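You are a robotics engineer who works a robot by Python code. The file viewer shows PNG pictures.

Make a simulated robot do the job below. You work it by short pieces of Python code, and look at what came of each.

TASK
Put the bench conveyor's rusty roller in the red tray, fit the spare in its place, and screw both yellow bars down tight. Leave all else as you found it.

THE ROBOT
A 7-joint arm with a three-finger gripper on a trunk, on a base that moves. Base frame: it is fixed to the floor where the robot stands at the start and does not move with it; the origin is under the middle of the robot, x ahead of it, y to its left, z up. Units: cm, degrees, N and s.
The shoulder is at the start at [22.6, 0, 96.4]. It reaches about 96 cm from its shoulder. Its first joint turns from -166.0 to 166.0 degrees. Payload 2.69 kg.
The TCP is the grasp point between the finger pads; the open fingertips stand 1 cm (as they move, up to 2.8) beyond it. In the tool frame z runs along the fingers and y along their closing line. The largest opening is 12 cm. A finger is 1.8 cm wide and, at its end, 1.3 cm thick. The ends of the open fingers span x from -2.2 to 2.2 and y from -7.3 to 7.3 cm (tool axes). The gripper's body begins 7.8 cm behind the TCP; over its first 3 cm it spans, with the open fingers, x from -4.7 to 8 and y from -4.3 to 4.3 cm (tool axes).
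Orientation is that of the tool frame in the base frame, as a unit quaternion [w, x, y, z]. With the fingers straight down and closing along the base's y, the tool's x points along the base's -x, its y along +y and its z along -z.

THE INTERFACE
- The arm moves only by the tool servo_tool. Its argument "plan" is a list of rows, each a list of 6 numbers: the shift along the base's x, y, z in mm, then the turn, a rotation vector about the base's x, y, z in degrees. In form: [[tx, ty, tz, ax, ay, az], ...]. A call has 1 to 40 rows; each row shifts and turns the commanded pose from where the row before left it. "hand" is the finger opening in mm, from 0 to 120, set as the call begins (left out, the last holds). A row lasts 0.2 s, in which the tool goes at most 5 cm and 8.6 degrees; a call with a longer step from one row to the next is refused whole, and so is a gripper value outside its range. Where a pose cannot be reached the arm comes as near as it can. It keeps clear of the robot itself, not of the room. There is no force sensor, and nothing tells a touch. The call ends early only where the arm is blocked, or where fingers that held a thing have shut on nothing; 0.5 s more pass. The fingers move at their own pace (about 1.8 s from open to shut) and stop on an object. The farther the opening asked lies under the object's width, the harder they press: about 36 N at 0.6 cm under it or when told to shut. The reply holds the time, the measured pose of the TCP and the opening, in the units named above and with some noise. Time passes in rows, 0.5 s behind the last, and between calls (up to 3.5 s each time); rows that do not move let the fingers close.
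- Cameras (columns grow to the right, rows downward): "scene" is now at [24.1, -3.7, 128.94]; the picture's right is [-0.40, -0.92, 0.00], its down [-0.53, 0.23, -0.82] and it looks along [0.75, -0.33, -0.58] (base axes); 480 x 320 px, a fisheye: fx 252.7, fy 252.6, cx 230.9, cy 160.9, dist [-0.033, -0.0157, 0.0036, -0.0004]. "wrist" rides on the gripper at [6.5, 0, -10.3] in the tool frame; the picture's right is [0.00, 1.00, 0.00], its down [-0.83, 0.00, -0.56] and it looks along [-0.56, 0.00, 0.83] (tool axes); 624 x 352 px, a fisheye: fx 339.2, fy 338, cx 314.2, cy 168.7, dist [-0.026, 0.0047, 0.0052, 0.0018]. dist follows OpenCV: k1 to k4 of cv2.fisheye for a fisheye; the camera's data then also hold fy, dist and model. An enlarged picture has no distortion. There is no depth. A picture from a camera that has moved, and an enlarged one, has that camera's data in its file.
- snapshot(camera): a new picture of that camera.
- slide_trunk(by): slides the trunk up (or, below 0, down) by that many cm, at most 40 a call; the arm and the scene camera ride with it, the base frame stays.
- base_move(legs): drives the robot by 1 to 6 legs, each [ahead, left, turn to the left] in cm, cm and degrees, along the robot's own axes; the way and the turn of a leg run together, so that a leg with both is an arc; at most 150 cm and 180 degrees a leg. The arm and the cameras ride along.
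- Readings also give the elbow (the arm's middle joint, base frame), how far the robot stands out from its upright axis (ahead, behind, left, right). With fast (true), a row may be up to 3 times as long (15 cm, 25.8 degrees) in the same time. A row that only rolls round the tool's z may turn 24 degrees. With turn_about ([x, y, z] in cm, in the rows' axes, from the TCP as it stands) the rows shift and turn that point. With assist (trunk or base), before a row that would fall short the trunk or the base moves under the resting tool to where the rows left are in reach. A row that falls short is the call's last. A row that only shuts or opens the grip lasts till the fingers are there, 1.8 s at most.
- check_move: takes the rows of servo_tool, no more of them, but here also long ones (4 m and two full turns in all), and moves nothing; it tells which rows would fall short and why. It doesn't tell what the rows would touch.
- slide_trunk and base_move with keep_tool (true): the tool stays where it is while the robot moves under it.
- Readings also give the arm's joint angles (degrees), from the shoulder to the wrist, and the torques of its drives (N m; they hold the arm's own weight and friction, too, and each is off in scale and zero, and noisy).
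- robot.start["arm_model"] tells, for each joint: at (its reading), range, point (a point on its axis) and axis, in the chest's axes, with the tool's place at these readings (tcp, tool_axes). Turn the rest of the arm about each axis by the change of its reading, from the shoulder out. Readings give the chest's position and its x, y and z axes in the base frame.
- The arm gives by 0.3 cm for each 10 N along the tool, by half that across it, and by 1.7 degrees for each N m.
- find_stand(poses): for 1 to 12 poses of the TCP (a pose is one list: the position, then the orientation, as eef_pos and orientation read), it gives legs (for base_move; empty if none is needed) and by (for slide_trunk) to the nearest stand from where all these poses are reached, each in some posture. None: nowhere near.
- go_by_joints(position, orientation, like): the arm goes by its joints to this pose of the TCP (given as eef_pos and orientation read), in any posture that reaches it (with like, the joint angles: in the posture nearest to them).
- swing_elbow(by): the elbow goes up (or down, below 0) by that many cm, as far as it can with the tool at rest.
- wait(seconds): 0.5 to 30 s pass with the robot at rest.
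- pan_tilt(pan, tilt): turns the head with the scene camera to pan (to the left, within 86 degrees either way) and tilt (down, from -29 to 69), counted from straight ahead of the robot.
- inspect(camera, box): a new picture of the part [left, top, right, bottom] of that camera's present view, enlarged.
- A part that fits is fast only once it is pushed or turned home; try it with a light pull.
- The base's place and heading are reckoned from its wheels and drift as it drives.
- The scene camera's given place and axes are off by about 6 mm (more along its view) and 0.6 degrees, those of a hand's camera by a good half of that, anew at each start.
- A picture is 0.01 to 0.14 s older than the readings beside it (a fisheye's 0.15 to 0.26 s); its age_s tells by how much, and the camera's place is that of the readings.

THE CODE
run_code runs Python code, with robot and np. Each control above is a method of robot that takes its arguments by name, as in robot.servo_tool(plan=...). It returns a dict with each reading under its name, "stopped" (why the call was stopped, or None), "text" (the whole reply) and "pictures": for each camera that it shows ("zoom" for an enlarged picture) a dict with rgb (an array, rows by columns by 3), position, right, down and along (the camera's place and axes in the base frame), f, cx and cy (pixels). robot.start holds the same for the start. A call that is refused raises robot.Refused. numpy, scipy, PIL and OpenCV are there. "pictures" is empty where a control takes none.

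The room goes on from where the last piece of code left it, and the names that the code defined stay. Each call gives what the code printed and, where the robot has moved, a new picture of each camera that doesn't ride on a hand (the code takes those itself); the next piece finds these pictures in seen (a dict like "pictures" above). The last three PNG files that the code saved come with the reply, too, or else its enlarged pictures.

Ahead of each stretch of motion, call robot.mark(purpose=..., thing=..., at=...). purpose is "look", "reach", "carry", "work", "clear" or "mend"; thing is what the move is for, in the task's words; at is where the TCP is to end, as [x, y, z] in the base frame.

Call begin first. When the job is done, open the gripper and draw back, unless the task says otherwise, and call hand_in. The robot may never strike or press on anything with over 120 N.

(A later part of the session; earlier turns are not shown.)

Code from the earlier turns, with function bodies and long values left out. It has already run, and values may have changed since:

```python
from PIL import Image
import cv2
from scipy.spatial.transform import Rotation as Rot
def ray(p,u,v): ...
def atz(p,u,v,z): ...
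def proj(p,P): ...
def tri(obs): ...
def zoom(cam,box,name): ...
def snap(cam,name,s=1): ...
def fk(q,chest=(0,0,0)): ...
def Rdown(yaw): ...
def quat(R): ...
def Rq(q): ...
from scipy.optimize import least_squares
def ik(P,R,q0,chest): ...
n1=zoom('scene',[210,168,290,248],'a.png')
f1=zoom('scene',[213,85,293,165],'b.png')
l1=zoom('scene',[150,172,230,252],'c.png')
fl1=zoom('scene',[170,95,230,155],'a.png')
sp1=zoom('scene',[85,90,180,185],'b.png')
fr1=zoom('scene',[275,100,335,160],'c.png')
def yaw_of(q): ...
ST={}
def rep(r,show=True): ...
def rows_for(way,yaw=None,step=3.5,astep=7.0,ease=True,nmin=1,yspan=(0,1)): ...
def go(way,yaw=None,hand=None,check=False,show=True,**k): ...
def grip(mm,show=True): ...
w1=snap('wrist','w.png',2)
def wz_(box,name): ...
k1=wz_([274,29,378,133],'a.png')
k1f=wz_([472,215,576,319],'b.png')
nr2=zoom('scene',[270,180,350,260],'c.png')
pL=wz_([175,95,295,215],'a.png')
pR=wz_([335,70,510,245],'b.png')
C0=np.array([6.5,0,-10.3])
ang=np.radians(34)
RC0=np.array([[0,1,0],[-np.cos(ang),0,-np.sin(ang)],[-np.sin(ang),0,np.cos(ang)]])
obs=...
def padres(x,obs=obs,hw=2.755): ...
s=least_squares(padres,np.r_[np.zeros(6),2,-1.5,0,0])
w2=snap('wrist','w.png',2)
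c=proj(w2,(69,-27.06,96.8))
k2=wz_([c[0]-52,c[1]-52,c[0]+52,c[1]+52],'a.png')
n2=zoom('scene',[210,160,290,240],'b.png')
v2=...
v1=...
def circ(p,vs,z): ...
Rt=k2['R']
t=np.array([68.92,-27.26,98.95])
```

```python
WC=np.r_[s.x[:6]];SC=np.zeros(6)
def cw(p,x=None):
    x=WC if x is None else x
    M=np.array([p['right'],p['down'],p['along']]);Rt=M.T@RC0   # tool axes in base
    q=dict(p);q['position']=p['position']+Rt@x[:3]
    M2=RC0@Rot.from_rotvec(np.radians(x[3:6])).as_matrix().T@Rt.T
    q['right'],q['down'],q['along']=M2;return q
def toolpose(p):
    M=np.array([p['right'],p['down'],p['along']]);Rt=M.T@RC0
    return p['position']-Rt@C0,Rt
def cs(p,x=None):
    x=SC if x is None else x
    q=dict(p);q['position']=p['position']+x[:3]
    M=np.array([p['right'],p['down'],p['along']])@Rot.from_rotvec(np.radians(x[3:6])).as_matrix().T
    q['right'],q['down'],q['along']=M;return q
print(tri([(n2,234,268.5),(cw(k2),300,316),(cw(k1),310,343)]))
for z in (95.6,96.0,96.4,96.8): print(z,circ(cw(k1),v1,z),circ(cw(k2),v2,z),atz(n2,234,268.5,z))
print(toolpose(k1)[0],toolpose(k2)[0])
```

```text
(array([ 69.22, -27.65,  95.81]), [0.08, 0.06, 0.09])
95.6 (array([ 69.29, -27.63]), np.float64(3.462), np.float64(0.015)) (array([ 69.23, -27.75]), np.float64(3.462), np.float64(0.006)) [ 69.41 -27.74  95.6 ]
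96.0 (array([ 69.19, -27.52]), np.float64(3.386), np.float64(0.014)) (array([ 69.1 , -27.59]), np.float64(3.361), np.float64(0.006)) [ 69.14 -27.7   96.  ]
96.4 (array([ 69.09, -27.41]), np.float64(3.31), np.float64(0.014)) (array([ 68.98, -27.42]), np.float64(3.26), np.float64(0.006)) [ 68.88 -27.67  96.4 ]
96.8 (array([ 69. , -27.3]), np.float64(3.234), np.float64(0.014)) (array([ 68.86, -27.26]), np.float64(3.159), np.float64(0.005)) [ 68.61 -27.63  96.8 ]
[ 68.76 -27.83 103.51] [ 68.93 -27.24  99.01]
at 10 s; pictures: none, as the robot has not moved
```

```python
K2=cw(k2);K1=cw(k1)
A=atz(K2,329,106,95.85)
for z in (94.7,94.5,94.3,94.1): print(z,atz(K2,326,40,z)[:2]-A[:2])
# bar's inner top edge: wrist and scene
for z in (92.5,93,93.5):
    print(z,atz(K2,615,2,z),atz(K2,480,147,z),atz(K2,210,432,z),atz(K2,30,618,z),'|',atz(n2,0-6,269+4.5,z),atz(n2,479-6,303+4.5,z))
    print('   outer',atz(K2,0,362,z),atz(K1,0,472,z),'|',atz(n2,0-6,321+4.5,z),atz(n2,479-6,358+4.5,z))
```

```text
94.7 [-0.05  0.06]
94.5 [-0.01  0.01]
94.3 [ 0.04 -0.05]
94.1 [ 0.08 -0.1 ]
92.5 [ 70.6  -24.96  92.5 ] [ 70.49 -26.68  92.5 ] [ 70.2  -30.59  92.5 ] [ 69.94 -33.58  92.5 ] | [ 71.24 -19.78  92.5 ] [ 69.93 -35.98  92.5 ]
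   outer [ 68.09 -31.13  92.5 ] [ 67.88 -32.03  92.5 ] | [ 69.2  -19.91  92.5 ] [ 67.86 -35.63  92.5 ]
93 [ 70.44 -24.87  93.  ] [ 70.33 -26.55  93.  ] [ 70.04 -30.33  93.  ] [ 69.8  -33.24  93.  ] | [ 70.91 -19.83  93.  ] [ 69.62 -35.84  93.  ]
   outer [ 68.   -30.86  93.  ] [ 67.81 -31.81  93.  ] | [ 68.9  -19.96  93.  ] [ 67.57 -35.49  93.  ]
93.5 [ 70.27 -24.79  93.5 ] [ 70.17 -26.41  93.5 ] [ 69.89 -30.08  93.5 ] [ 69.65 -32.9   93.5 ] | [ 70.58 -19.89  93.5 ] [ 69.3 -35.7  93.5]
   outer [ 67.91 -30.59  93.5 ] [ 67.74 -31.59  93.5 ] | [ 68.6  -20.02  93.5 ] [ 67.28 -35.36  93.5 ]
at 10 s; pictures: none, as the robot has not moved
```

```python
NK=np.array([69.22,-27.63])
r=go((*NK,97.05),step=2,nmin=2)
r=grip(24)
k3=wz_([254,95,378,219],'a.png')
n3=zoom('scene',[210,160,290,240],'b.png')
print(toolpose(k3)[0])
```

```text
t 11.4 pos [69.09, -27.52, 97.02] cmd [ 69.22 -27.63  97.05] yaw -54.9 -55.0 tilt [-0.05 -0.1 ] w 5.51 stop None 
  q [-64.9, 100.0, 58.9, 138.6, 59.4, 101.7, 155.2] tq [-0.5, 11.65, -7.62, -4.98, -0.03, 0.1, -0.01] chest [32.31, -24.38, 103.36]
t 12.3 pos [69.17, -27.59, 97.07] cmd [ 69.22 -27.63  97.05] yaw -54.8 -55.0 tilt [-0.05 -0.1 ] w 3.33 stop None 
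  q [-64.9, 100.0, 58.9, 138.7, 59.3, 101.7, 155.1] tq [-0.67, 11.61, -7.51, -5.47, 0.55, 0.32, 0.02] chest [32.3, -24.39, 103.36]
[ 69.21 -27.52  97.09]
at 12 s; pictures: scene, a.png, b.png
```

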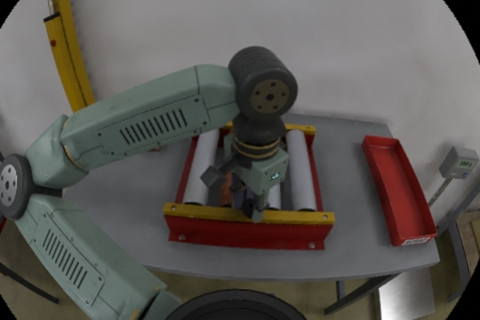

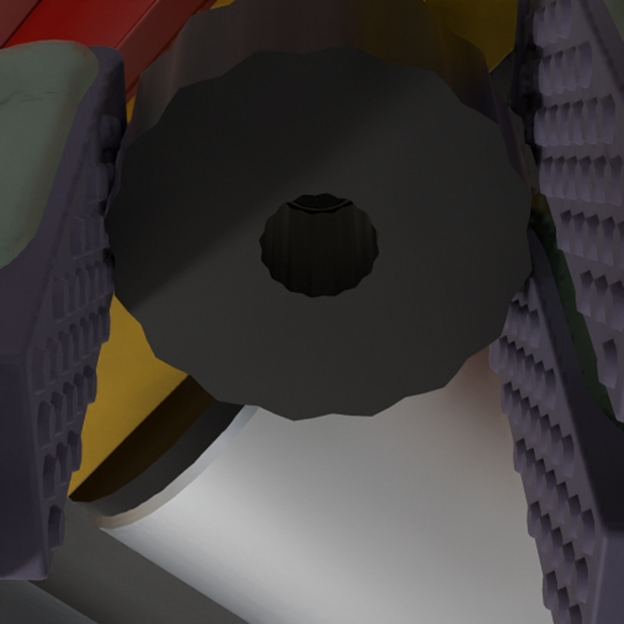

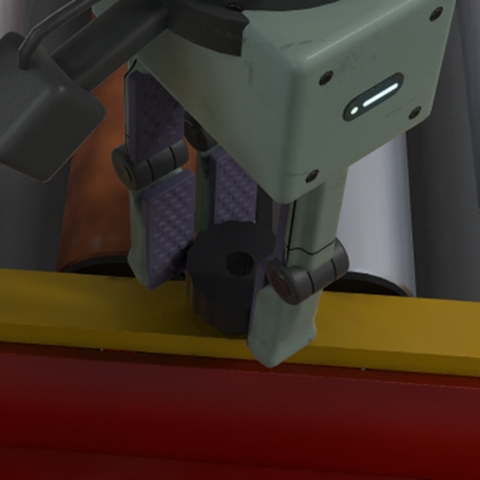

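```python
robot.mark(purpose='work',thing='knob of the near yellow bar',at=[69.22,-27.63,97.2])
r=go((*NK,97.12),yaw=105,astep=20)
k4=wz_([254,85,378,209],'a.png')
n4=zoom('scene',[210,160,290,240],'b.png')
w4=snap('wrist','w.png',2)
print(toolpose(k4)[0])
```

```text
t 14.9 pos [69.14, -27.72, 97.14] cmd [ 69.22 -27.63  97.12] yaw 104.6 105.0 tilt [ 0.11 -0.23] w 3.33 stop None 
  q [-70.8, 110.4, 61.8, 138.7, 55.7, 91.5, 1.9] tq [-1.81, 11.05, -6.58, -6.81, 0.99, 1.2, -0.06] chest [32.31, -24.4, 103.4]
[ 69.14 -27.74  97.1 ]
at 15 s; pictures: scene, a.png, b.png, w.png
```

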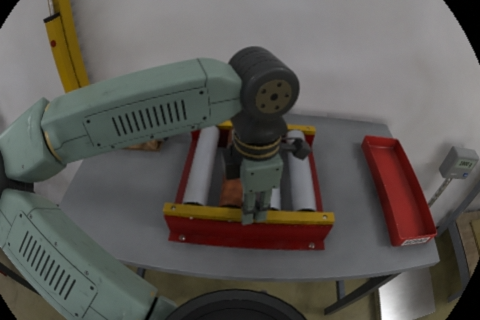

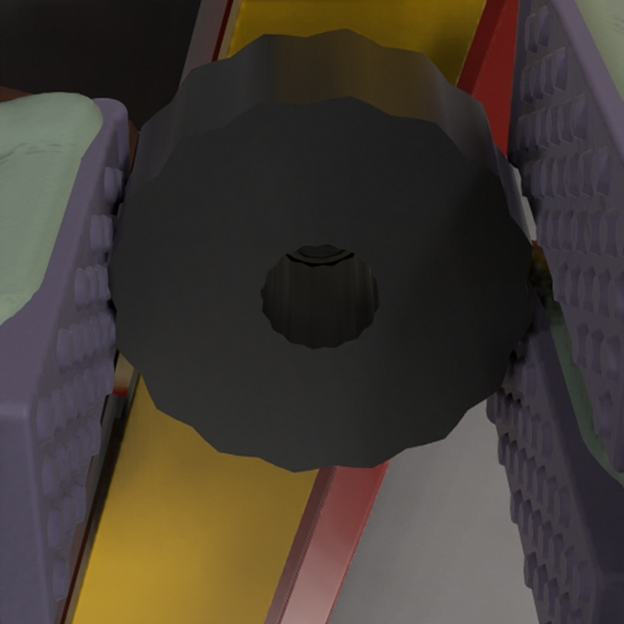

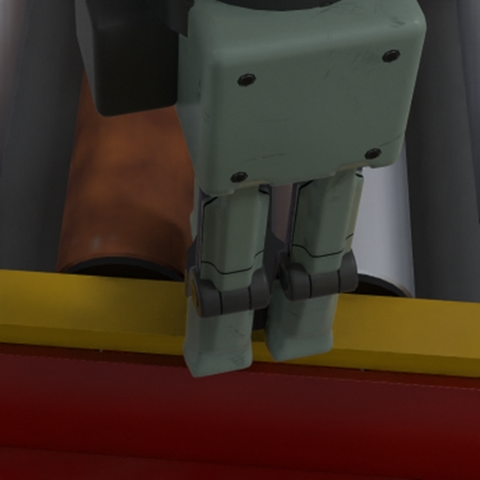

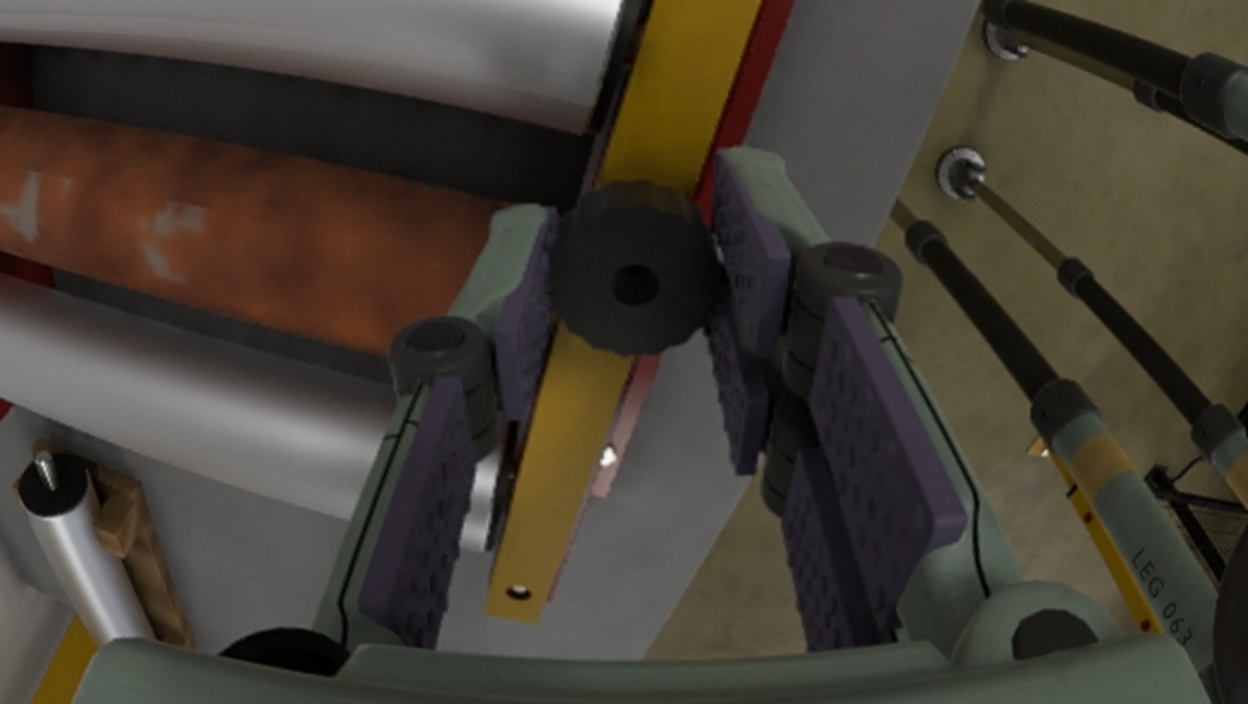

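```python
k4h=wz_([207,244,311,348],'k4h.png')
k4s=wz_([0,200,124,324],'k4s.png')
NK=np.array([69.17,-27.67])
r=go((*NK,97.19),yaw=268,astep=20)
k5=wz_([254,85,378,209],'a.png')
n5=zoom('scene',[210,160,290,240],'b.png')
w5=snap('wrist','w.png',2)
print(toolpose(k5)[0])
```

```text
t 17.5 pos [69.04, -27.47, 97.08] cmd [ 69.17 -27.67  97.19] yaw -91.6 268.0 tilt [0.08 0.24] w 3.33 stop None 
  q [-72.2, 113.3, 62.2, 138.6, 54.4, 89.5, -160.1] tq [-0.1, 10.52, -8.14, -6.53, 0.22, 0.0, -0.05] chest [32.33, -24.38, 103.37]
[ 69.19 -27.48  97.19]
at 18 s; pictures: scene, a.png, b.png, w.png
```

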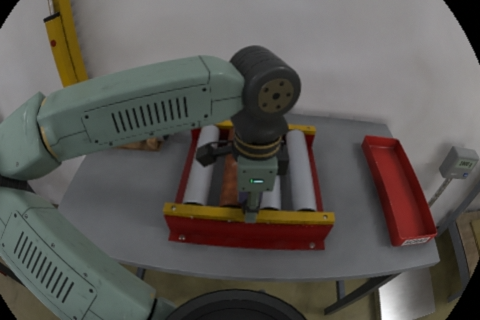

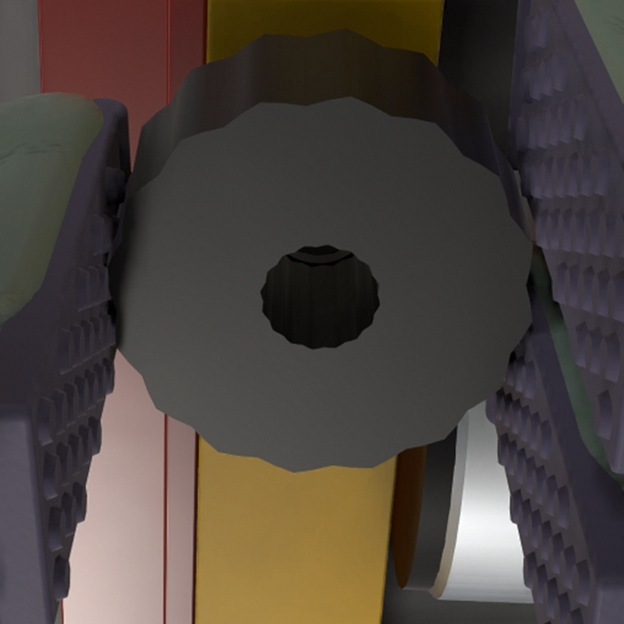

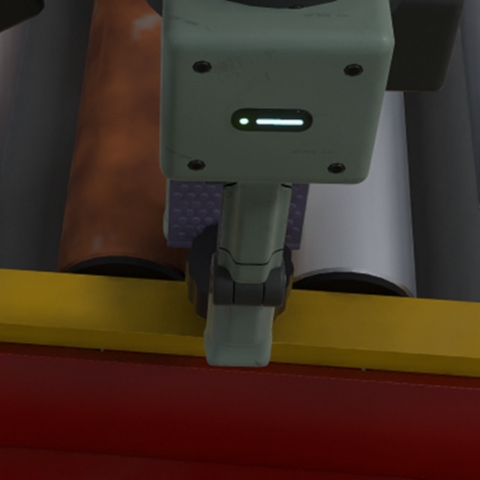

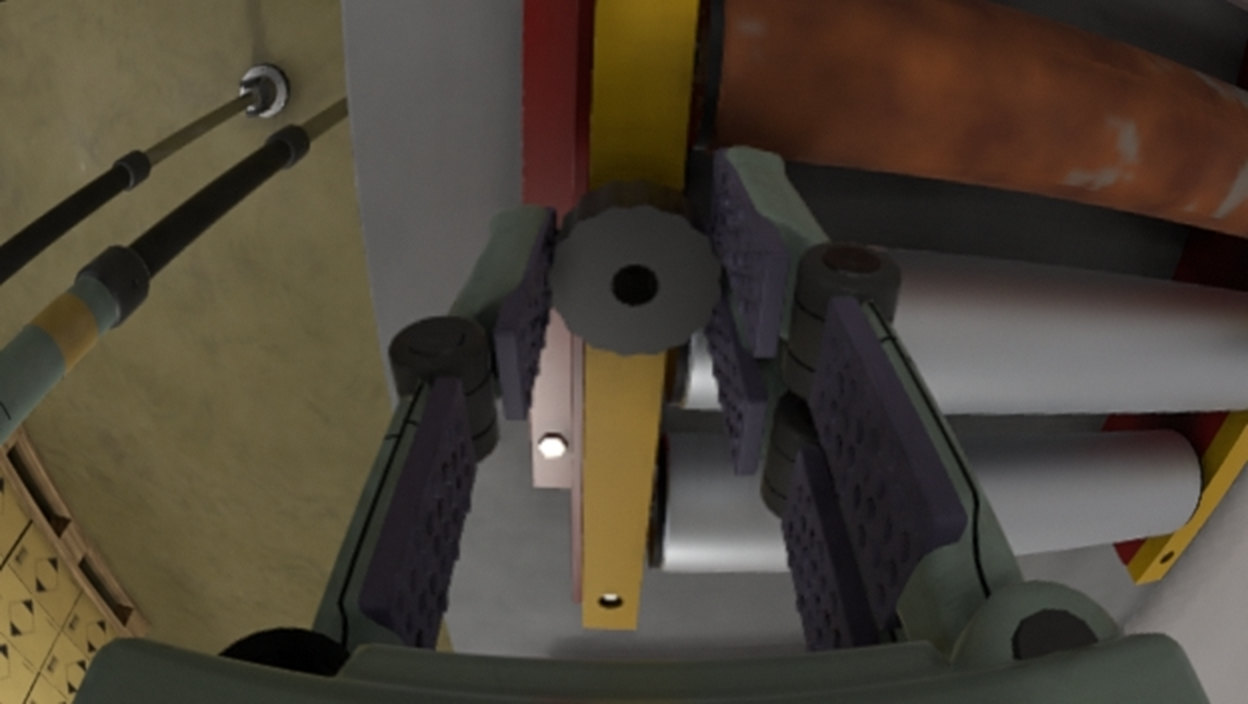

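```python
k5h=wz_([253,248,357,352],'k5h.png')
k5f=wz_([520,225,624,329],'k5f.png')
def act(way,yaw=None,hand=None,show=True,**k):
    # fingers first, then the move, in one call
    if np.ndim(way)==1: way=[way]
    rows,P,Y=rows_for(way,yaw,**k)
    r=robot.servo_tool(plan=[[0]*6]+rows,hand=hand)
    ST['P']=P;ST['yaw']=Y
    if r['stopped']: print('STOPPED',r['text'])
    return rep(r,show)
NK=np.array([69.16,-27.62])
r=act((*NK,97.19),yaw=-55,hand=46,astep=23.5)
k6=wz_([254,85,378,209],'a.png')
n6=zoom('scene',[210,160,290,240],'b.png')
Image.fromarray(np.hstack([n2['rgb'][200:360,160:320],n6['rgb'][200:360,160:320]])).resize((1280,640),Image.BICUBIC).point(lambda v:min(255,v*2)).save('c.png')
print(toolpose(k6)[0])
```

```text
t 22.1 pos [69.24, -27.47, 97.24] cmd [ 69.16 -27.62  97.19] yaw -55.1 -55.0 tilt [0. 0.] w 4.58 stop None 
  q [-65.0, 100.5, 58.8, 138.6, 59.1, 101.5, 155.5] tq [0.3, 12.18, -7.13, -5.12, 0.05, 0.14, -0.05] chest [32.34, -24.38, 103.39]
[ 69.11 -27.61  97.11]
at 22 s; pictures: scene, a.png, b.png, c.png
```

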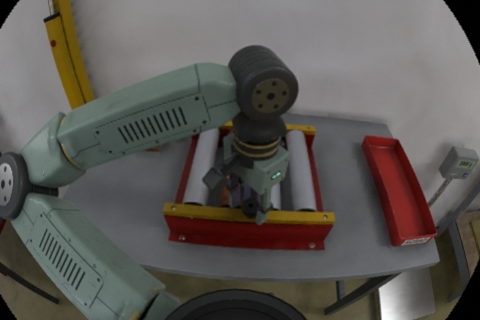

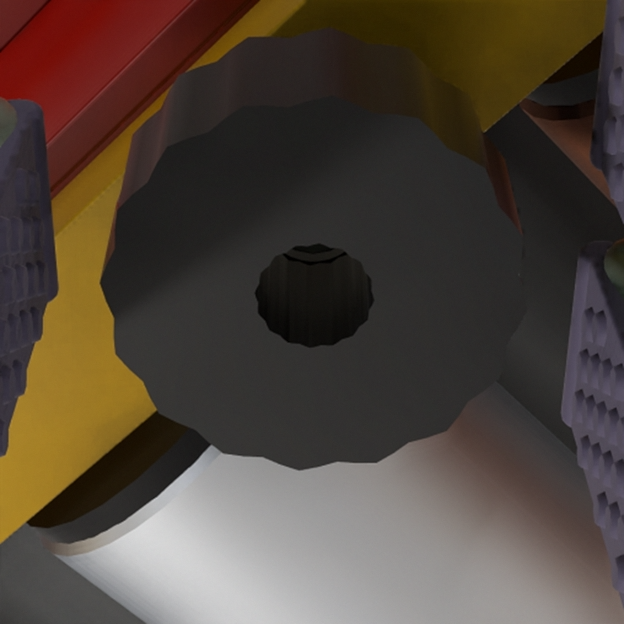

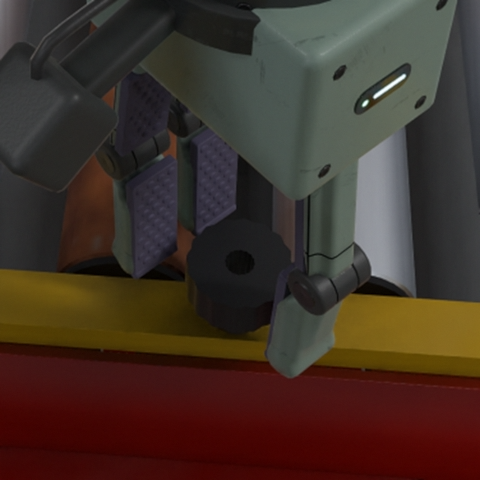

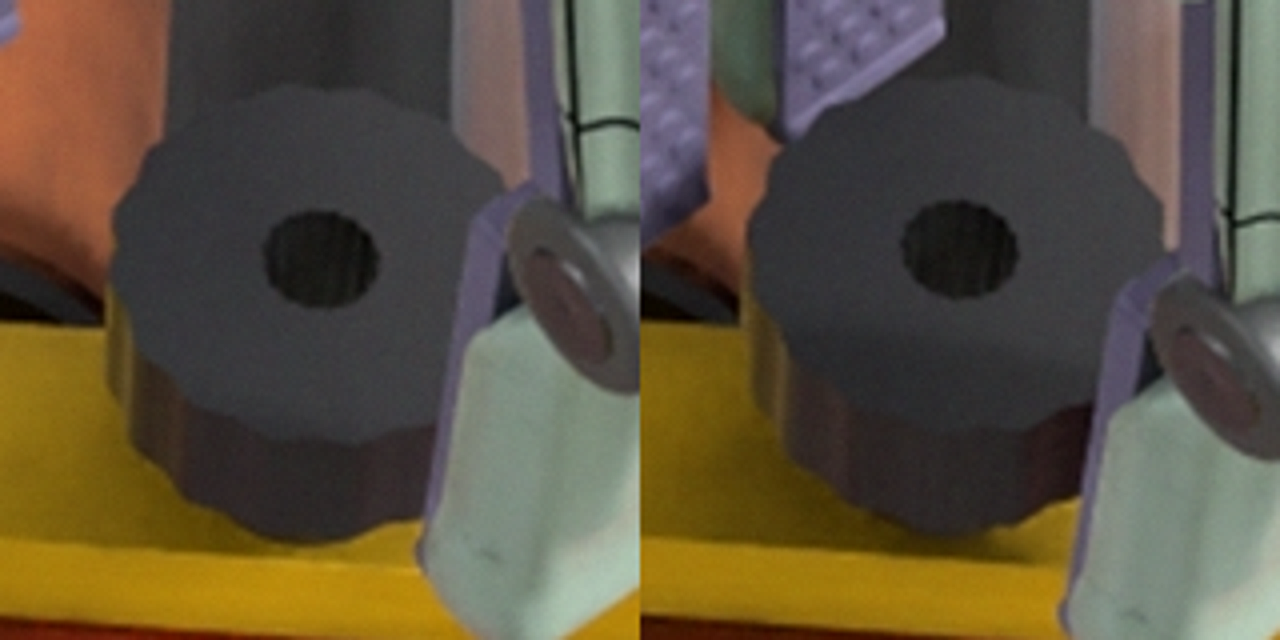

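```python
r=act((*NK,97.33),yaw=268,hand=24,astep=22)
n7=zoom('scene',[210,160,290,240],'b.png');k7=wz_([254,85,378,209],'a.png')
r=go((*NK,97.63))
n8=zoom('scene',[210,160,290,240],'b.png');k8=wz_([254,85,378,209],'a.png')
def side(ps,name,crop=None,s=1,g=1):
    ims=[p['rgb'] if crop is None else p['rgb'][crop[1]:crop[3],crop[0]:crop[2]] for p in ps]
    im=Image.fromarray(np.hstack(ims))
    im=im.resize((int(im.width*s),int(im.height*s)),Image.BICUBIC).point(lambda v:min(255,int(v*g)));im.save(name)
def shift(pa,pb,box,m=25):
    a=cv2.cvtColor(pa['rgb'],cv2.COLOR_RGB2GRAY).astype(np.float32);b=cv2.cvtColor(pb['rgb'],cv2.COLOR_RGB2GRAY).astype(np.float32)
    l,t,r_,bo=box;T=a[t:bo,l:r_];l2,t2=max(l-m,0),max(t-m,0);S=b[t2:bo+m,l2:r_+m]
    c=cv2.matchTemplate(S,T,cv2.TM_CCOEFF_NORMED);_,mx,_,(x,y)=cv2.minMaxLoc(c)
    sub=lambda a,b,c:0.5*(a-c)/(a-2*b+c)
    dx=sub(*c[y,x-1:x+2]) if 0<x<c.shape[1]-1 else 0; dy=sub(*c[y-1:y+2,x]) if 0<y<c.shape[0]-1 else 0
    return np.array([x+dx+l2-l,y+dy+t2-t,mx])
side([n7,n8],'b.png');side([k7,k8],'a.png')
print(shift(n5,n7,(212,270,280,330)),shift(n7,n8,(212,270,280,330)))
```

```text
t 27.1 pos [69.06, -27.67, 97.31] cmd [ 69.16 -27.62  97.33] yaw -91.8 268.0 tilt [-0.08  0.24] w 3.29 stop None 
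  q [-73.8, 116.0, 62.6, 138.4, 53.0, 87.2, -157.9] tq [0.19, 10.16, -7.88, -6.82, -0.06, 0.14, -0.02] chest [32.31, -24.39, 103.41]
t 27.6 pos [69.06, -27.67, 97.32] cmd [ 69.16 -27.62  97.63] yaw -91.9 268.0 tilt [-0.08  0.24] w 3.29 stop None 
  q [-73.6, 115.5, 62.3, 138.4, 53.2, 87.7, -158.2] tq [0.01, 10.02, -9.48, -8.33, 0.26, 0.12, -0.01] chest [32.46, -24.35, 103.38]
[-5.84 -3.09  0.93] [ 4.2  -0.01  0.93]
at 28 s; pictures: scene, b.png, a.png
```

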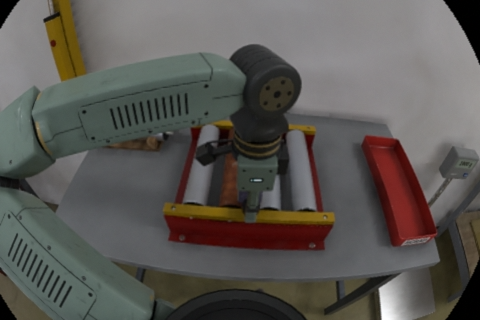

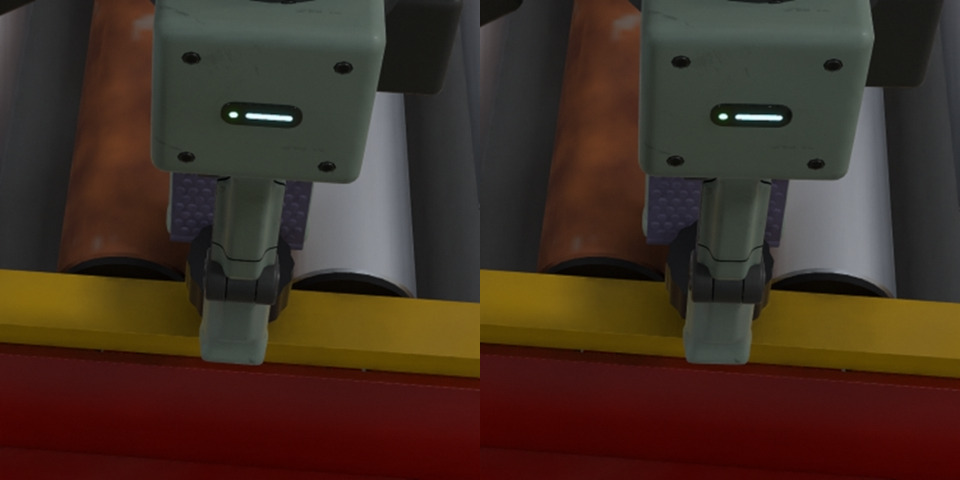

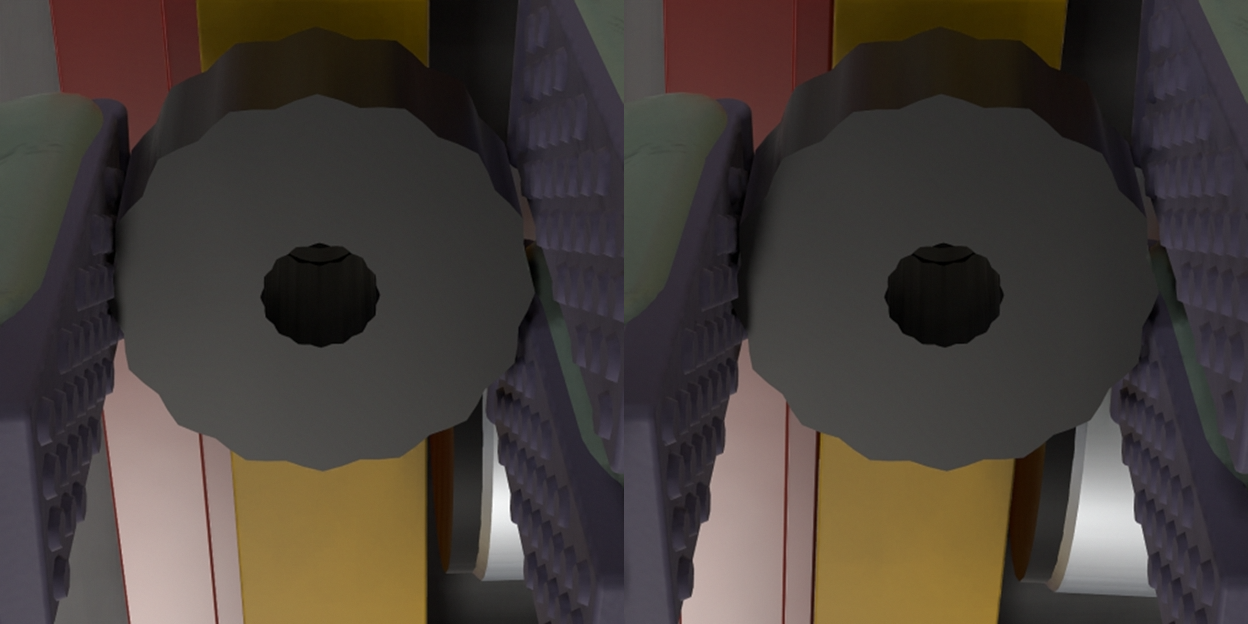

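```python
def stroke_out(K,z,y0,y1):
    act((*K,z),yaw=y0,hand=46,astep=23.5,show=False)
    rows,P,Y=rows_for([(*K,z+0.14)],y1,astep=22)
    r=robot.servo_tool(plan=[[0]*6]+rows+[[0,0,3,0,0,0],[0]*6],hand=24)
    ST['P']=P+[0,0,.3];ST['yaw']=Y
    return rep(r)
r=stroke_out(NK,97.33,-55,268)
n9=zoom('scene',[210,160,290,240],'b.png');k9=wz_([254,85,378,209],'a.png')
print(shift(n8,n9,(212,270,280,330)))
```

```text
t 37.6 pos [69.09, -27.51, 97.48] cmd [ 69.16 -27.62  97.77] yaw -91.8 268.0 tilt [-0.24  0.08] w 3.27 stop None 
  q [-72.8, 114.3, 61.9, 138.1, 53.4, 89.1, -159.3] tq [-0.66, 10.78, -9.0, -8.62, 0.65, -0.1, -0.09] chest [32.43, -24.36, 103.35]
[ 1.31 -3.81  0.99]
at 38 s; pictures: scene, b.png, a.png
```

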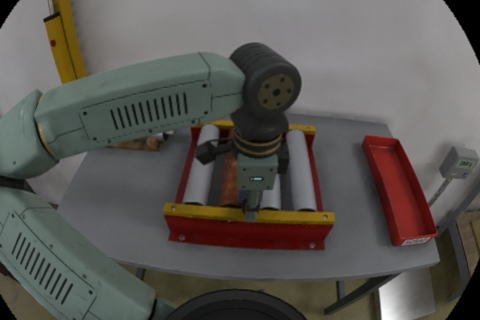

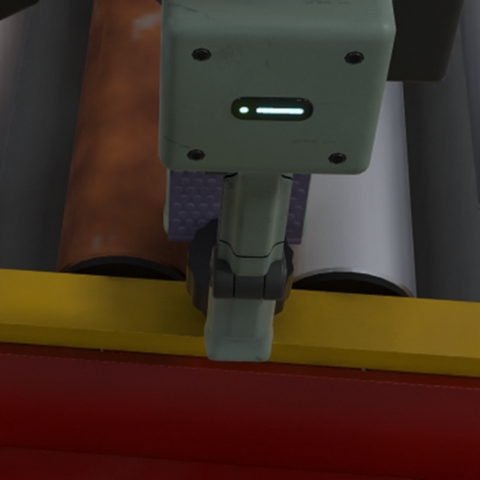

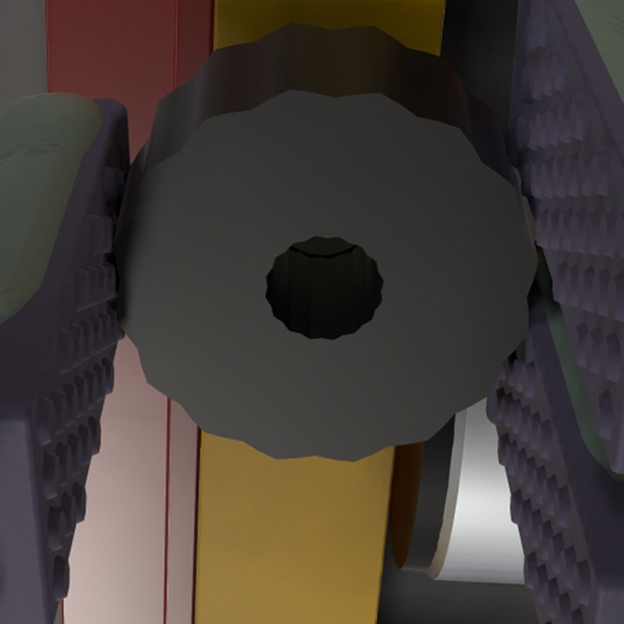

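```python
r=stroke_out(NK,97.47,-55,268)
n10=zoom('scene',[210,160,290,240],'b.png');k10=wz_([254,85,378,209],'a.png')
print(shift(n9,n10,(212,270,280,330)))
```

```text
t 47.6 pos [69.18, -27.54, 97.57] cmd [ 69.16 -27.62  97.91] yaw -91.9 268.0 tilt [-0.16  0.  ] w 3.31 stop None 
  q [-71.8, 112.4, 61.4, 138.1, 54.1, 90.7, -160.4] tq [-0.38, 11.05, -9.2, -8.65, 0.57, -0.19, -0.06] chest [32.38, -24.36, 103.39]
[ 1.2  -1.58  0.99]
at 48 s; pictures: scene, b.png, a.png
```

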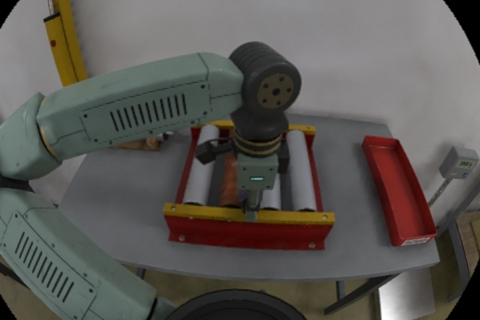

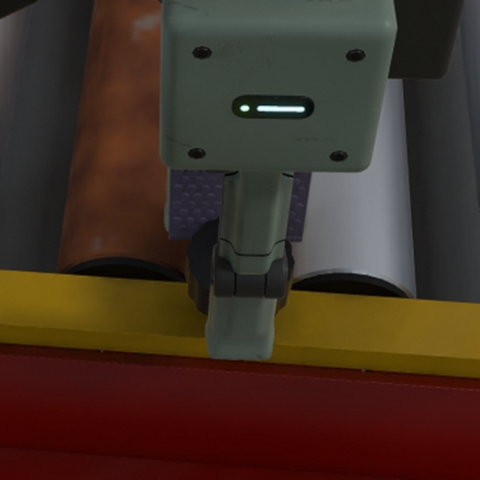

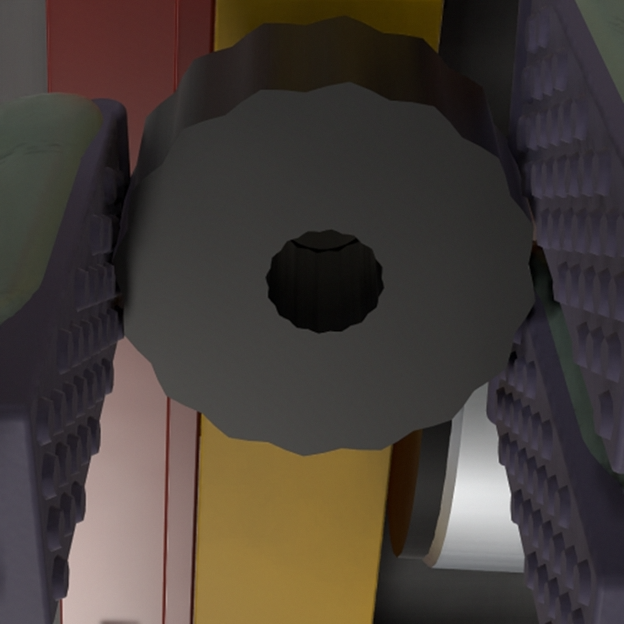

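```python
r=act((*NK,97.55),yaw=-55,hand=46,astep=23.5)
n11=zoom('scene',[210,160,290,240],'b.png');k11=wz_([254,85,378,209],'a.png')
print(shift(n2,n6,(215,240,265,290)),shift(n2,n11,(215,240,265,290)))
side([n2,n11],'c.png',(160,200,320,360),4,2)
```

```text
t 52.3 pos [69.35, -27.55, 97.64] cmd [ 69.16 -27.62  97.55] yaw -55.0 -55.0 tilt [-0.15 -0.05] w 4.61 stop None 
  q [-63.3, 98.3, 57.5, 138.0, 59.2, 104.4, 154.0] tq [0.12, 12.05, -7.11, -4.94, 0.02, 0.13, 0.01] chest [32.37, -24.34, 103.35]
[-0.4  -2.58  0.96] [ 0.55 -7.59  0.97]
at 52 s; pictures: scene, b.png, a.png, c.png
```

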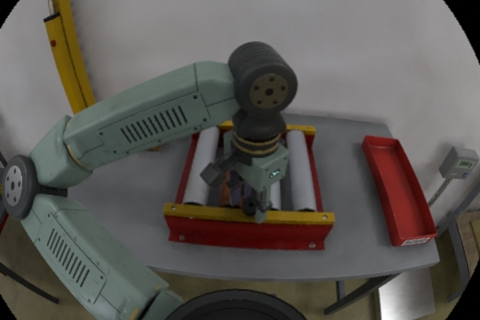

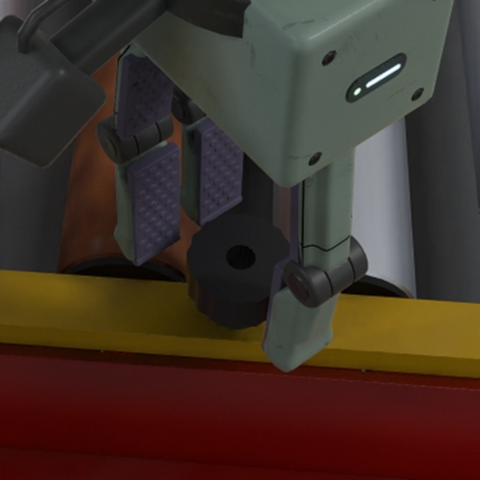

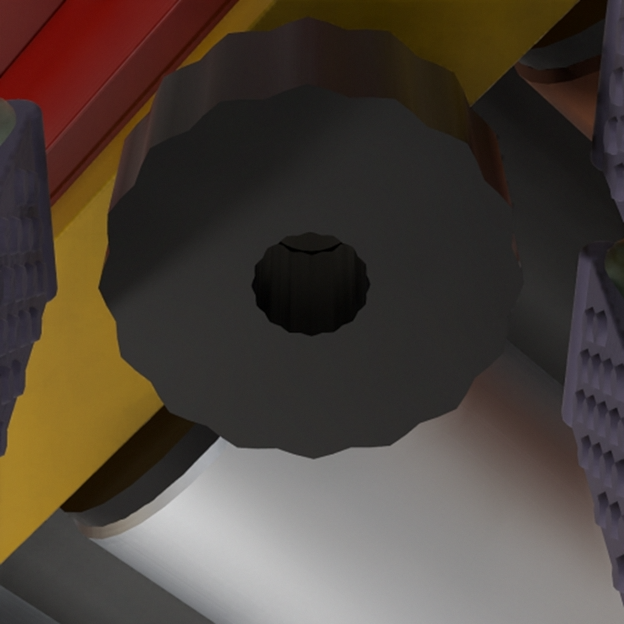

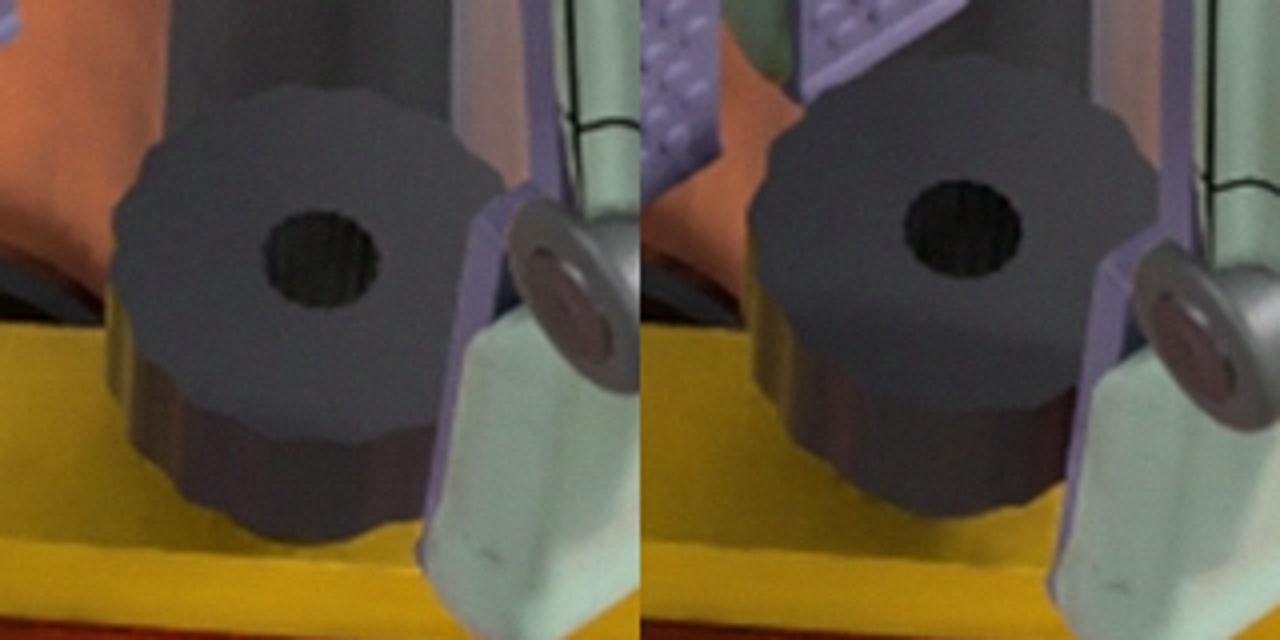

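```python
def turn_out(K,z,y1):
    rows,P,Y=rows_for([(*K,z+0.112+0.3)],y1,astep=22)
    r=robot.servo_tool(plan=[[0]*6]+rows,hand=24)
    ST['P']=P;ST['yaw']=Y
    return rep(r)
z=97.55;nst=4
for i in range(3):
    if i: act((*NK,z),yaw=-55,hand=46,astep=23.5,show=False)
    r=turn_out(NK,z,268);nst+=1;z+=0.112
    nn=zoom('scene',[210,160,290,240],'b.png');kk=wz_([254,85,378,209],'a.png')
    lag=ST['P'][2]-0.5*(r['eef_pos'][2]+toolpose(kk)[0][2])
    print(nst,'lag',lag,shift(n10,nn,(212,270,280,330)))
    if lag<0.2 or r['stopped']: break
```

```text
t 57.4 pos [69.03, -27.62, 97.95] cmd [ 69.16 -27.62  97.96] yaw -91.9 268.0 tilt [-0.08  0.08] w 3.32 stop None 
  q [-73.1, 114.9, 61.2, 137.7, 52.7, 89.2, -158.6] tq [0.23, 9.33, -7.38, -6.29, 0.03, 0.17, 0.04] chest [32.47, -24.41, 103.44]
5 lag 0.03362715754013834 [ 0.22 -8.66  0.97]
at 57 s; pictures: scene, b.png, a.png
```

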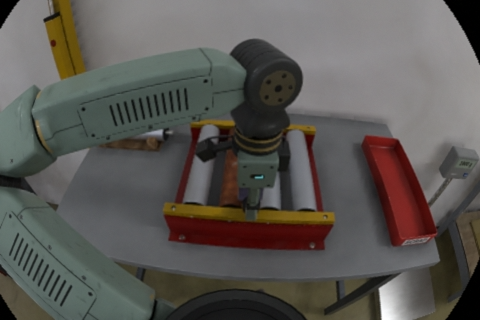

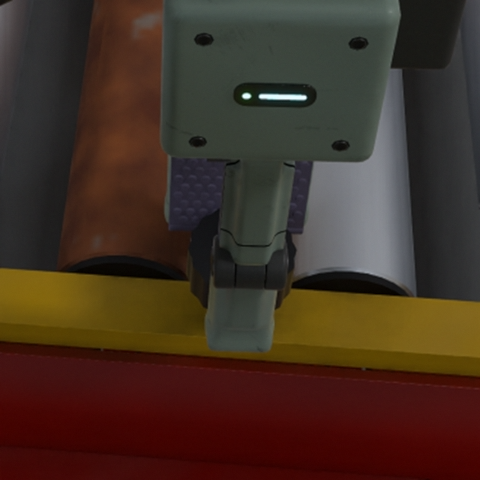

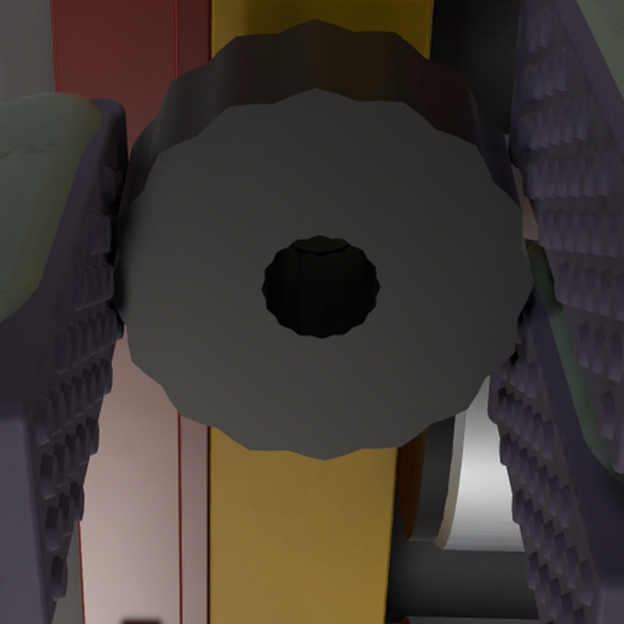

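```python
side([k4h,k5h],'a.png');side([k5f,k4s],'b.png')
```

```text
at 57 s; pictures: a.png, b.png
```

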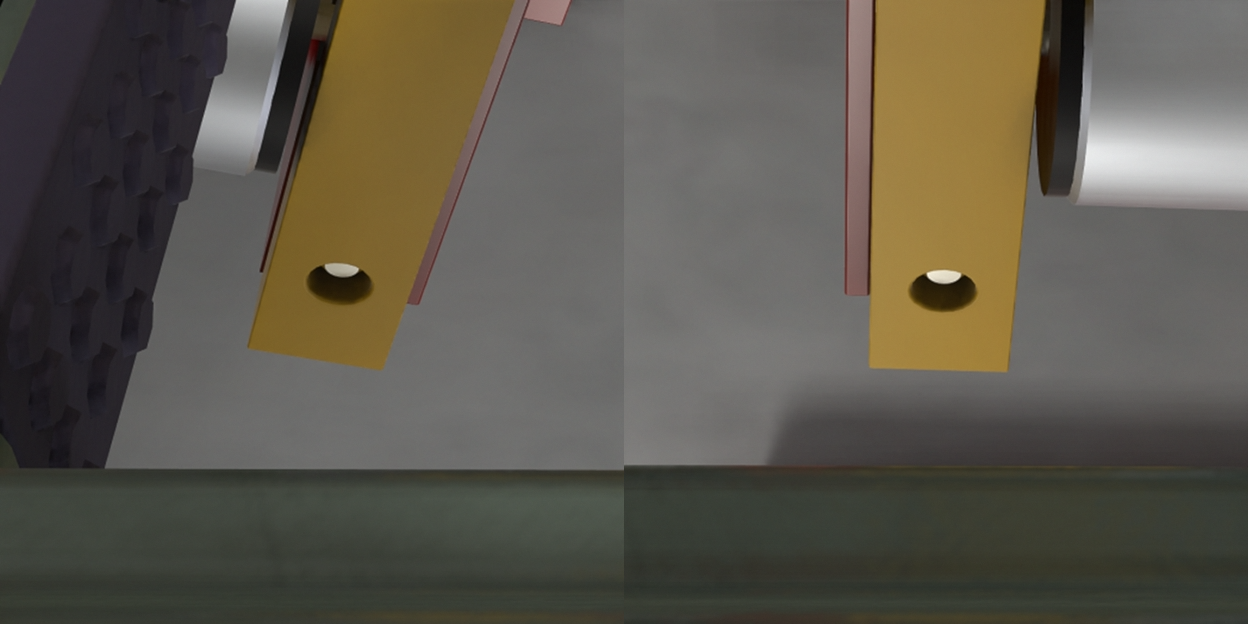

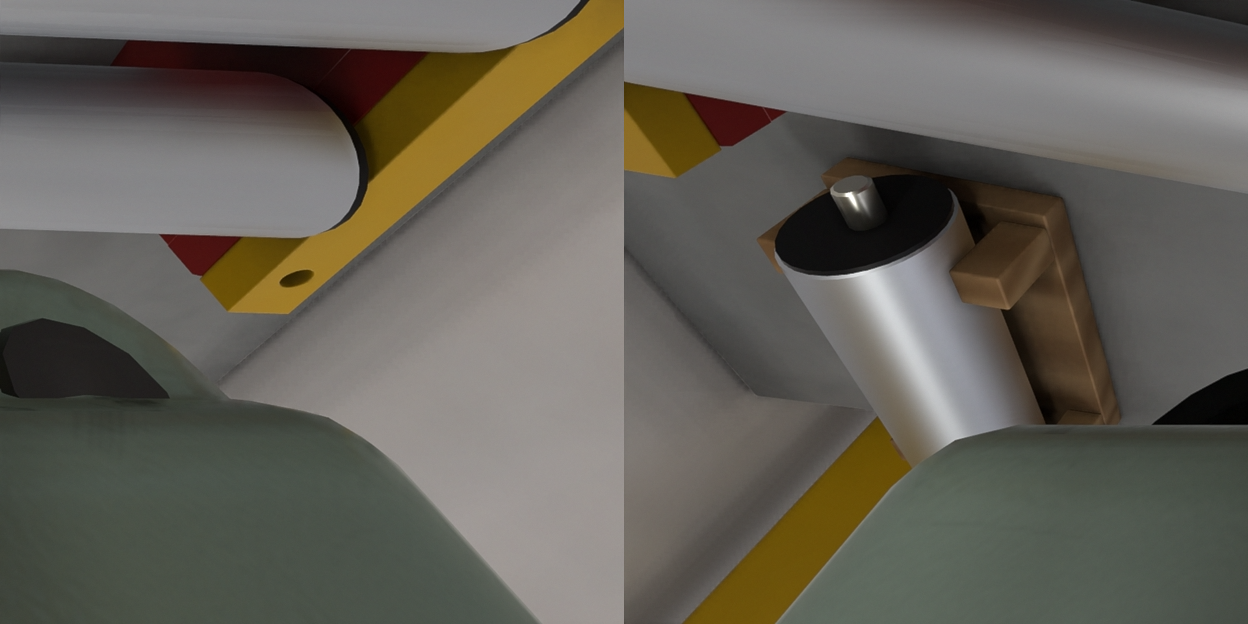

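```python
OB={
'kN':[(k1,310,343),(k2,300,316),(n1,237.5,216),(n2,240,264.5),(k3,319,245),(k4,320,296,.07),(k5,320,297,.13),(k6,315,295.5,.13)],
'hNL':[(l1,161.5,205),(k4h,339.5,283.5)],'hNR':[(nr2,299.5,204),(k5h,319,290)],
'hFR':[(fr1,250.5,241),(k5f,297,279),(w1,410.2,315.7)],'hFL':[(fl1,230,229),(w1,617.7,160.7)],
'cNLo':[(l1,99,226),(k4h,383,370)],'cNLi':[(l1,113,177),(k4h,249,348)],
'cNRo':[(nr2,358,232),(k5h,246,368)],'cNRi':[(nr2,346,184),(k5h,384,372)],
'cFRi':[(fr1,308,262),(k5f,228,311)],'cFRo':[(fr1,301,227),(k5f,289,314)],'cFLi':[(fl1,173,243),(k4s,53,177)],
'fNL':[(l1,123,399),(k4h,561,25)],'fNR':[(nr2,311,386),(w5,266.7,243.3)],
'bNL':[(l1,203,375),(w4,303.7,227.7)],'bNR':[(nr2,235,354),(w5,275.7,222.7),(pL,176,222)],
'spR':[(sp1,452,240),(k4s,227,185)],'tFL':[(sp1,185,127),(k4s,128,394)],'crad':[(sp1,392,317),(k4s,437,198)],
'kF':[(f1,238,199),(k1f,260,277)]}
TIPS=[(n2,k2,(2.2,2.755),120,233),(n2,k2,(.4,2.755),164,207),(n2,k2,(-.4,2.755),186,194),(n2,k2,(-2.2,2.755),228,170)]
SAMEZ=[['hNL','hNR','hFR','hFL','cNLo','cNLi','cNRo','cNRi','cFRi','cFRo','cFLi'],['kN','kF'],['fNL','fNR'],['bNL','bNR'],['tFL','crad']]
isw=lambda p:p['position'][2]<130
key=lambda p:tuple(np.round(p['position'],2))
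def BA():
    global WC,SC,PTS,DP
    names=list(OB);keys=sorted({key(o[0]) for v in OB.values() for o in v if isw(o[0])})
    X0=[tri([((cw(o[0]) if isw(o[0]) else cs(o[0])),o[1],o[2]) for o in OB[n]])[0] for n in names]
    x0=np.r_[s.x,SC,np.zeros(6*len(keys)),np.ravel(X0)]
    def f(x):
        out=list(padres(x[:10]));sc=x[10:16];out+=list(sc[:3]/.6)+list(sc[3:]/.6)
        D=x[16:16+6*len(keys)].reshape(-1,6);out+=list((D/np.array([.06]*3+[.1]*3)).ravel())
        X=dict(zip(names,x[16+6*len(keys):].reshape(-1,3)));cache={}
        def cam(p):
            if id(p) not in cache: cache[id(p)]=cw(cs(p,D[keys.index(key(p))]),x[:6]) if isw(p) else cs(p,sc)
            return cache[id(p)]
        for n in names:
            for o in OB[n]:
                sg=0.8 if o[0].get('model') else 2
                out+=list((proj(cam(o[0]),X[n]+[0,0,o[3] if len(o)>3 else 0])-o[1:3])/sg)
        for ps,pw,xy,u,v in TIPS:
            t,Rt=toolpose(cs(pw,D[keys.index(key(pw))]));out+=list((proj(cam(ps),t+Rt@np.array([*xy,x[6]]))-(u,v))/3)
        for g in SAMEZ:
            zz=np.array([X[n][2] for n in g]);out+=list((zz-zz.mean())/.03)
        return np.array(out)
    so=least_squares(f,x0,loss='soft_l1',f_scale=2);x=so.x
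    WC=x[:6];SC=x[10:16];PTS=dict(zip(names,x[16+6*len(keys):].reshape(-1,3)))
    print('WC',x[:10],'SC',SC,'rms',np.sqrt(np.mean(so.fun**2)))
    for n in names: print(n,PTS[n])
BA()
```

```text
WC [ 0.03 -0.12 -0.04  0.22 -0.8  -0.18  2.32 -2.17  0.01  0.21] SC [-0.06  0.03 -0.21 -0.24 -0.1   0.83] rms 1.475557125136217
kN [ 69.2  -27.62  96.04]
hNL [ 69.83 -12.93  93.72]
hNR [ 68.06 -42.42  93.71]
hFR [ 95.15 -44.26  93.73]
hFL [ 96.82 -14.83  93.72]
cNLo [ 68.89 -10.94  93.73]
cNLi [ 70.92 -11.01  93.72]
cNRo [ 66.9  -44.33  93.72]
cNRi [ 68.95 -44.47  93.72]
cFRi [ 94.   -46.08  93.72]
cFRo [ 96.08 -46.29  93.72]
cFLi [ 95.79 -12.55  93.75]
fNL [ 66.31 -10.87  86.25]
fNR [ 64.23 -44.08  86.25]
bNL [ 67.02 -13.81  86.52]
bNR [ 65.36 -41.2   86.51]
spR [96.33 -7.65 90.21]
tFL [114.35  18.67  87.03]
crad [92.22 -3.96 87.01]
kF [ 96.77 -29.65  96.05]
at 57 s; pictures: none, as the robot has not moved
```

```python
kk2=wz_([254,85,378,209],'a.png');print(kk['age_s'],kk2['age_s'],shift(kk,kk2,(150,500,450,600)))
side([kk,kk2],'a.png')
STALE=[k1,k2,k3,k4,k5,k6]
SIG={key(k4):[.06]*3+[.1,.1,3],key(k5):[.06]*3+[.1,.1,3],key(k6):[.06]*3+[.1,.1,3],key(k1):[.15]*3+[.1,.1,.5],key(k2):[.06,.06,.12,.1,.1,.1]}
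def adj(p,D):
    t,Rt=toolpose(p);Rr=Rot.from_rotvec(np.radians(D[3:])).as_matrix()
    q=dict(p);q['position']=t+D[:3]+Rr@(p['position']-t)
    for k in('right','down','along'): q[k]=Rr@p[k]
    return q
def BA():
    global WC,SC,PTS,DP
    names=list(OB);keys=sorted({key(o[0]) for v in OB.values() for o in v if isw(o[0])})
    X0=[tri([((cw(o[0]) if isw(o[0]) else cs(o[0])),o[1],o[2]) for o in OB[n]])[0] for n in names]
    x0=np.r_[s.x,SC,np.zeros(6*len(keys)),np.ravel(X0)]
    SG=np.array([SIG.get(k,[.06]*3+[.1]*3) for k in keys])
    def f(x):
        out=list(padres(x[:10]));sc=x[10:16];out+=list(sc[:3]/.6)+list(sc[3:]/.6)
        D=x[16:16+6*len(keys)].reshape(-1,6);out+=list((D/SG).ravel())
        X=dict(zip(names,x[16+6*len(keys):].reshape(-1,3)));cache={}
        def cam(p):
            if id(p) not in cache: cache[id(p)]=cw(adj(p,D[keys.index(key(p))]),x[:6]) if isw(p) else cs(p,sc)
            return cache[id(p)]
        for n in names:
            for o in OB[n]:
                sg=0.8 if o[0].get('model') else 2
                out+=list((proj(cam(o[0]),X[n]+[0,0,o[3] if len(o)>3 else 0])-o[1:3])/sg)
        for ps,pw,xy,u,v in TIPS:
            t,Rt=toolpose(adj(pw,D[keys.index(key(pw))]));out+=list((proj(cam(ps),t+Rt@np.array([*xy,x[6]]))-(u,v))/3)
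        for g in SAMEZ:
            zz=np.array([X[n][2] for n in g]);out+=list((zz-zz.mean())/.03)
        return np.array(out)
    so=least_squares(f,x0,loss='soft_l1',f_scale=2);x=so.x
    WC=x[:6];SC=x[10:16];PTS=dict(zip(names,x[16+6*len(keys):].reshape(-1,3)));DP=dict(zip(keys,x[16:16+6*len(keys)].reshape(-1,6)))
    print('WC',x[:10],'SC',SC,'rms',np.sqrt(np.mean(so.fun**2)))
    print(np.array(list(DP.values())))
    for n in names: print(n,PTS[n])
BA()
```

```text
0.25 0.25 [-0.    0.01  1.  ]
WC [-0.06 -0.18  0.03  0.04 -0.37 -0.37  2.43 -2.1   0.    0.19] SC [-0.35  0.24  0.13  0.26 -0.14 -0.31] rms 0.528788405699309
[[-0.04 -0.1   0.07  0.02 -0.02  0.24]
 [ 0.03 -0.01  0.06 -0.   -0.    0.01]
 [ 0.05  0.05 -0.01  0.   -0.    0.14]
 [-0.1  -0.   -0.03  0.    0.   -0.  ]
 [-0.02 -0.04 -0.01 -0.02  0.06 -1.03]
 [ 0.02  0.02  0.01 -0.01 -0.01 -4.02]]
kN [ 69.16 -27.63  95.96]
hNL [ 70.41 -12.61  93.23]
hNR [ 67.81 -42.68  93.23]
hFR [ 95.37 -45.05  93.23]
hFL [ 97.93 -15.03  93.23]
cNLo [ 69.53 -10.55  93.24]
cNLi [ 71.6  -10.69  93.23]
cNRo [ 66.61 -44.58  93.23]
cNRi [ 68.69 -44.76  93.23]
cFRi [ 94.14 -46.89  93.23]
cFRo [ 96.27 -47.14  93.23]
cFLi [ 97.08 -12.95  93.23]
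fNL [ 66.91 -10.38  85.59]
fNR [ 63.94 -44.24  85.6 ]
bNL [ 67.5  -13.43  85.95]
bNR [ 65.14 -41.35  85.95]
spR [98.6  -7.47 88.97]
tFL [119.09  19.99  85.33]
crad [94.66 -3.23 85.33]
kF [ 96.87 -30.08  95.96]
at 57 s; pictures: a.png
```

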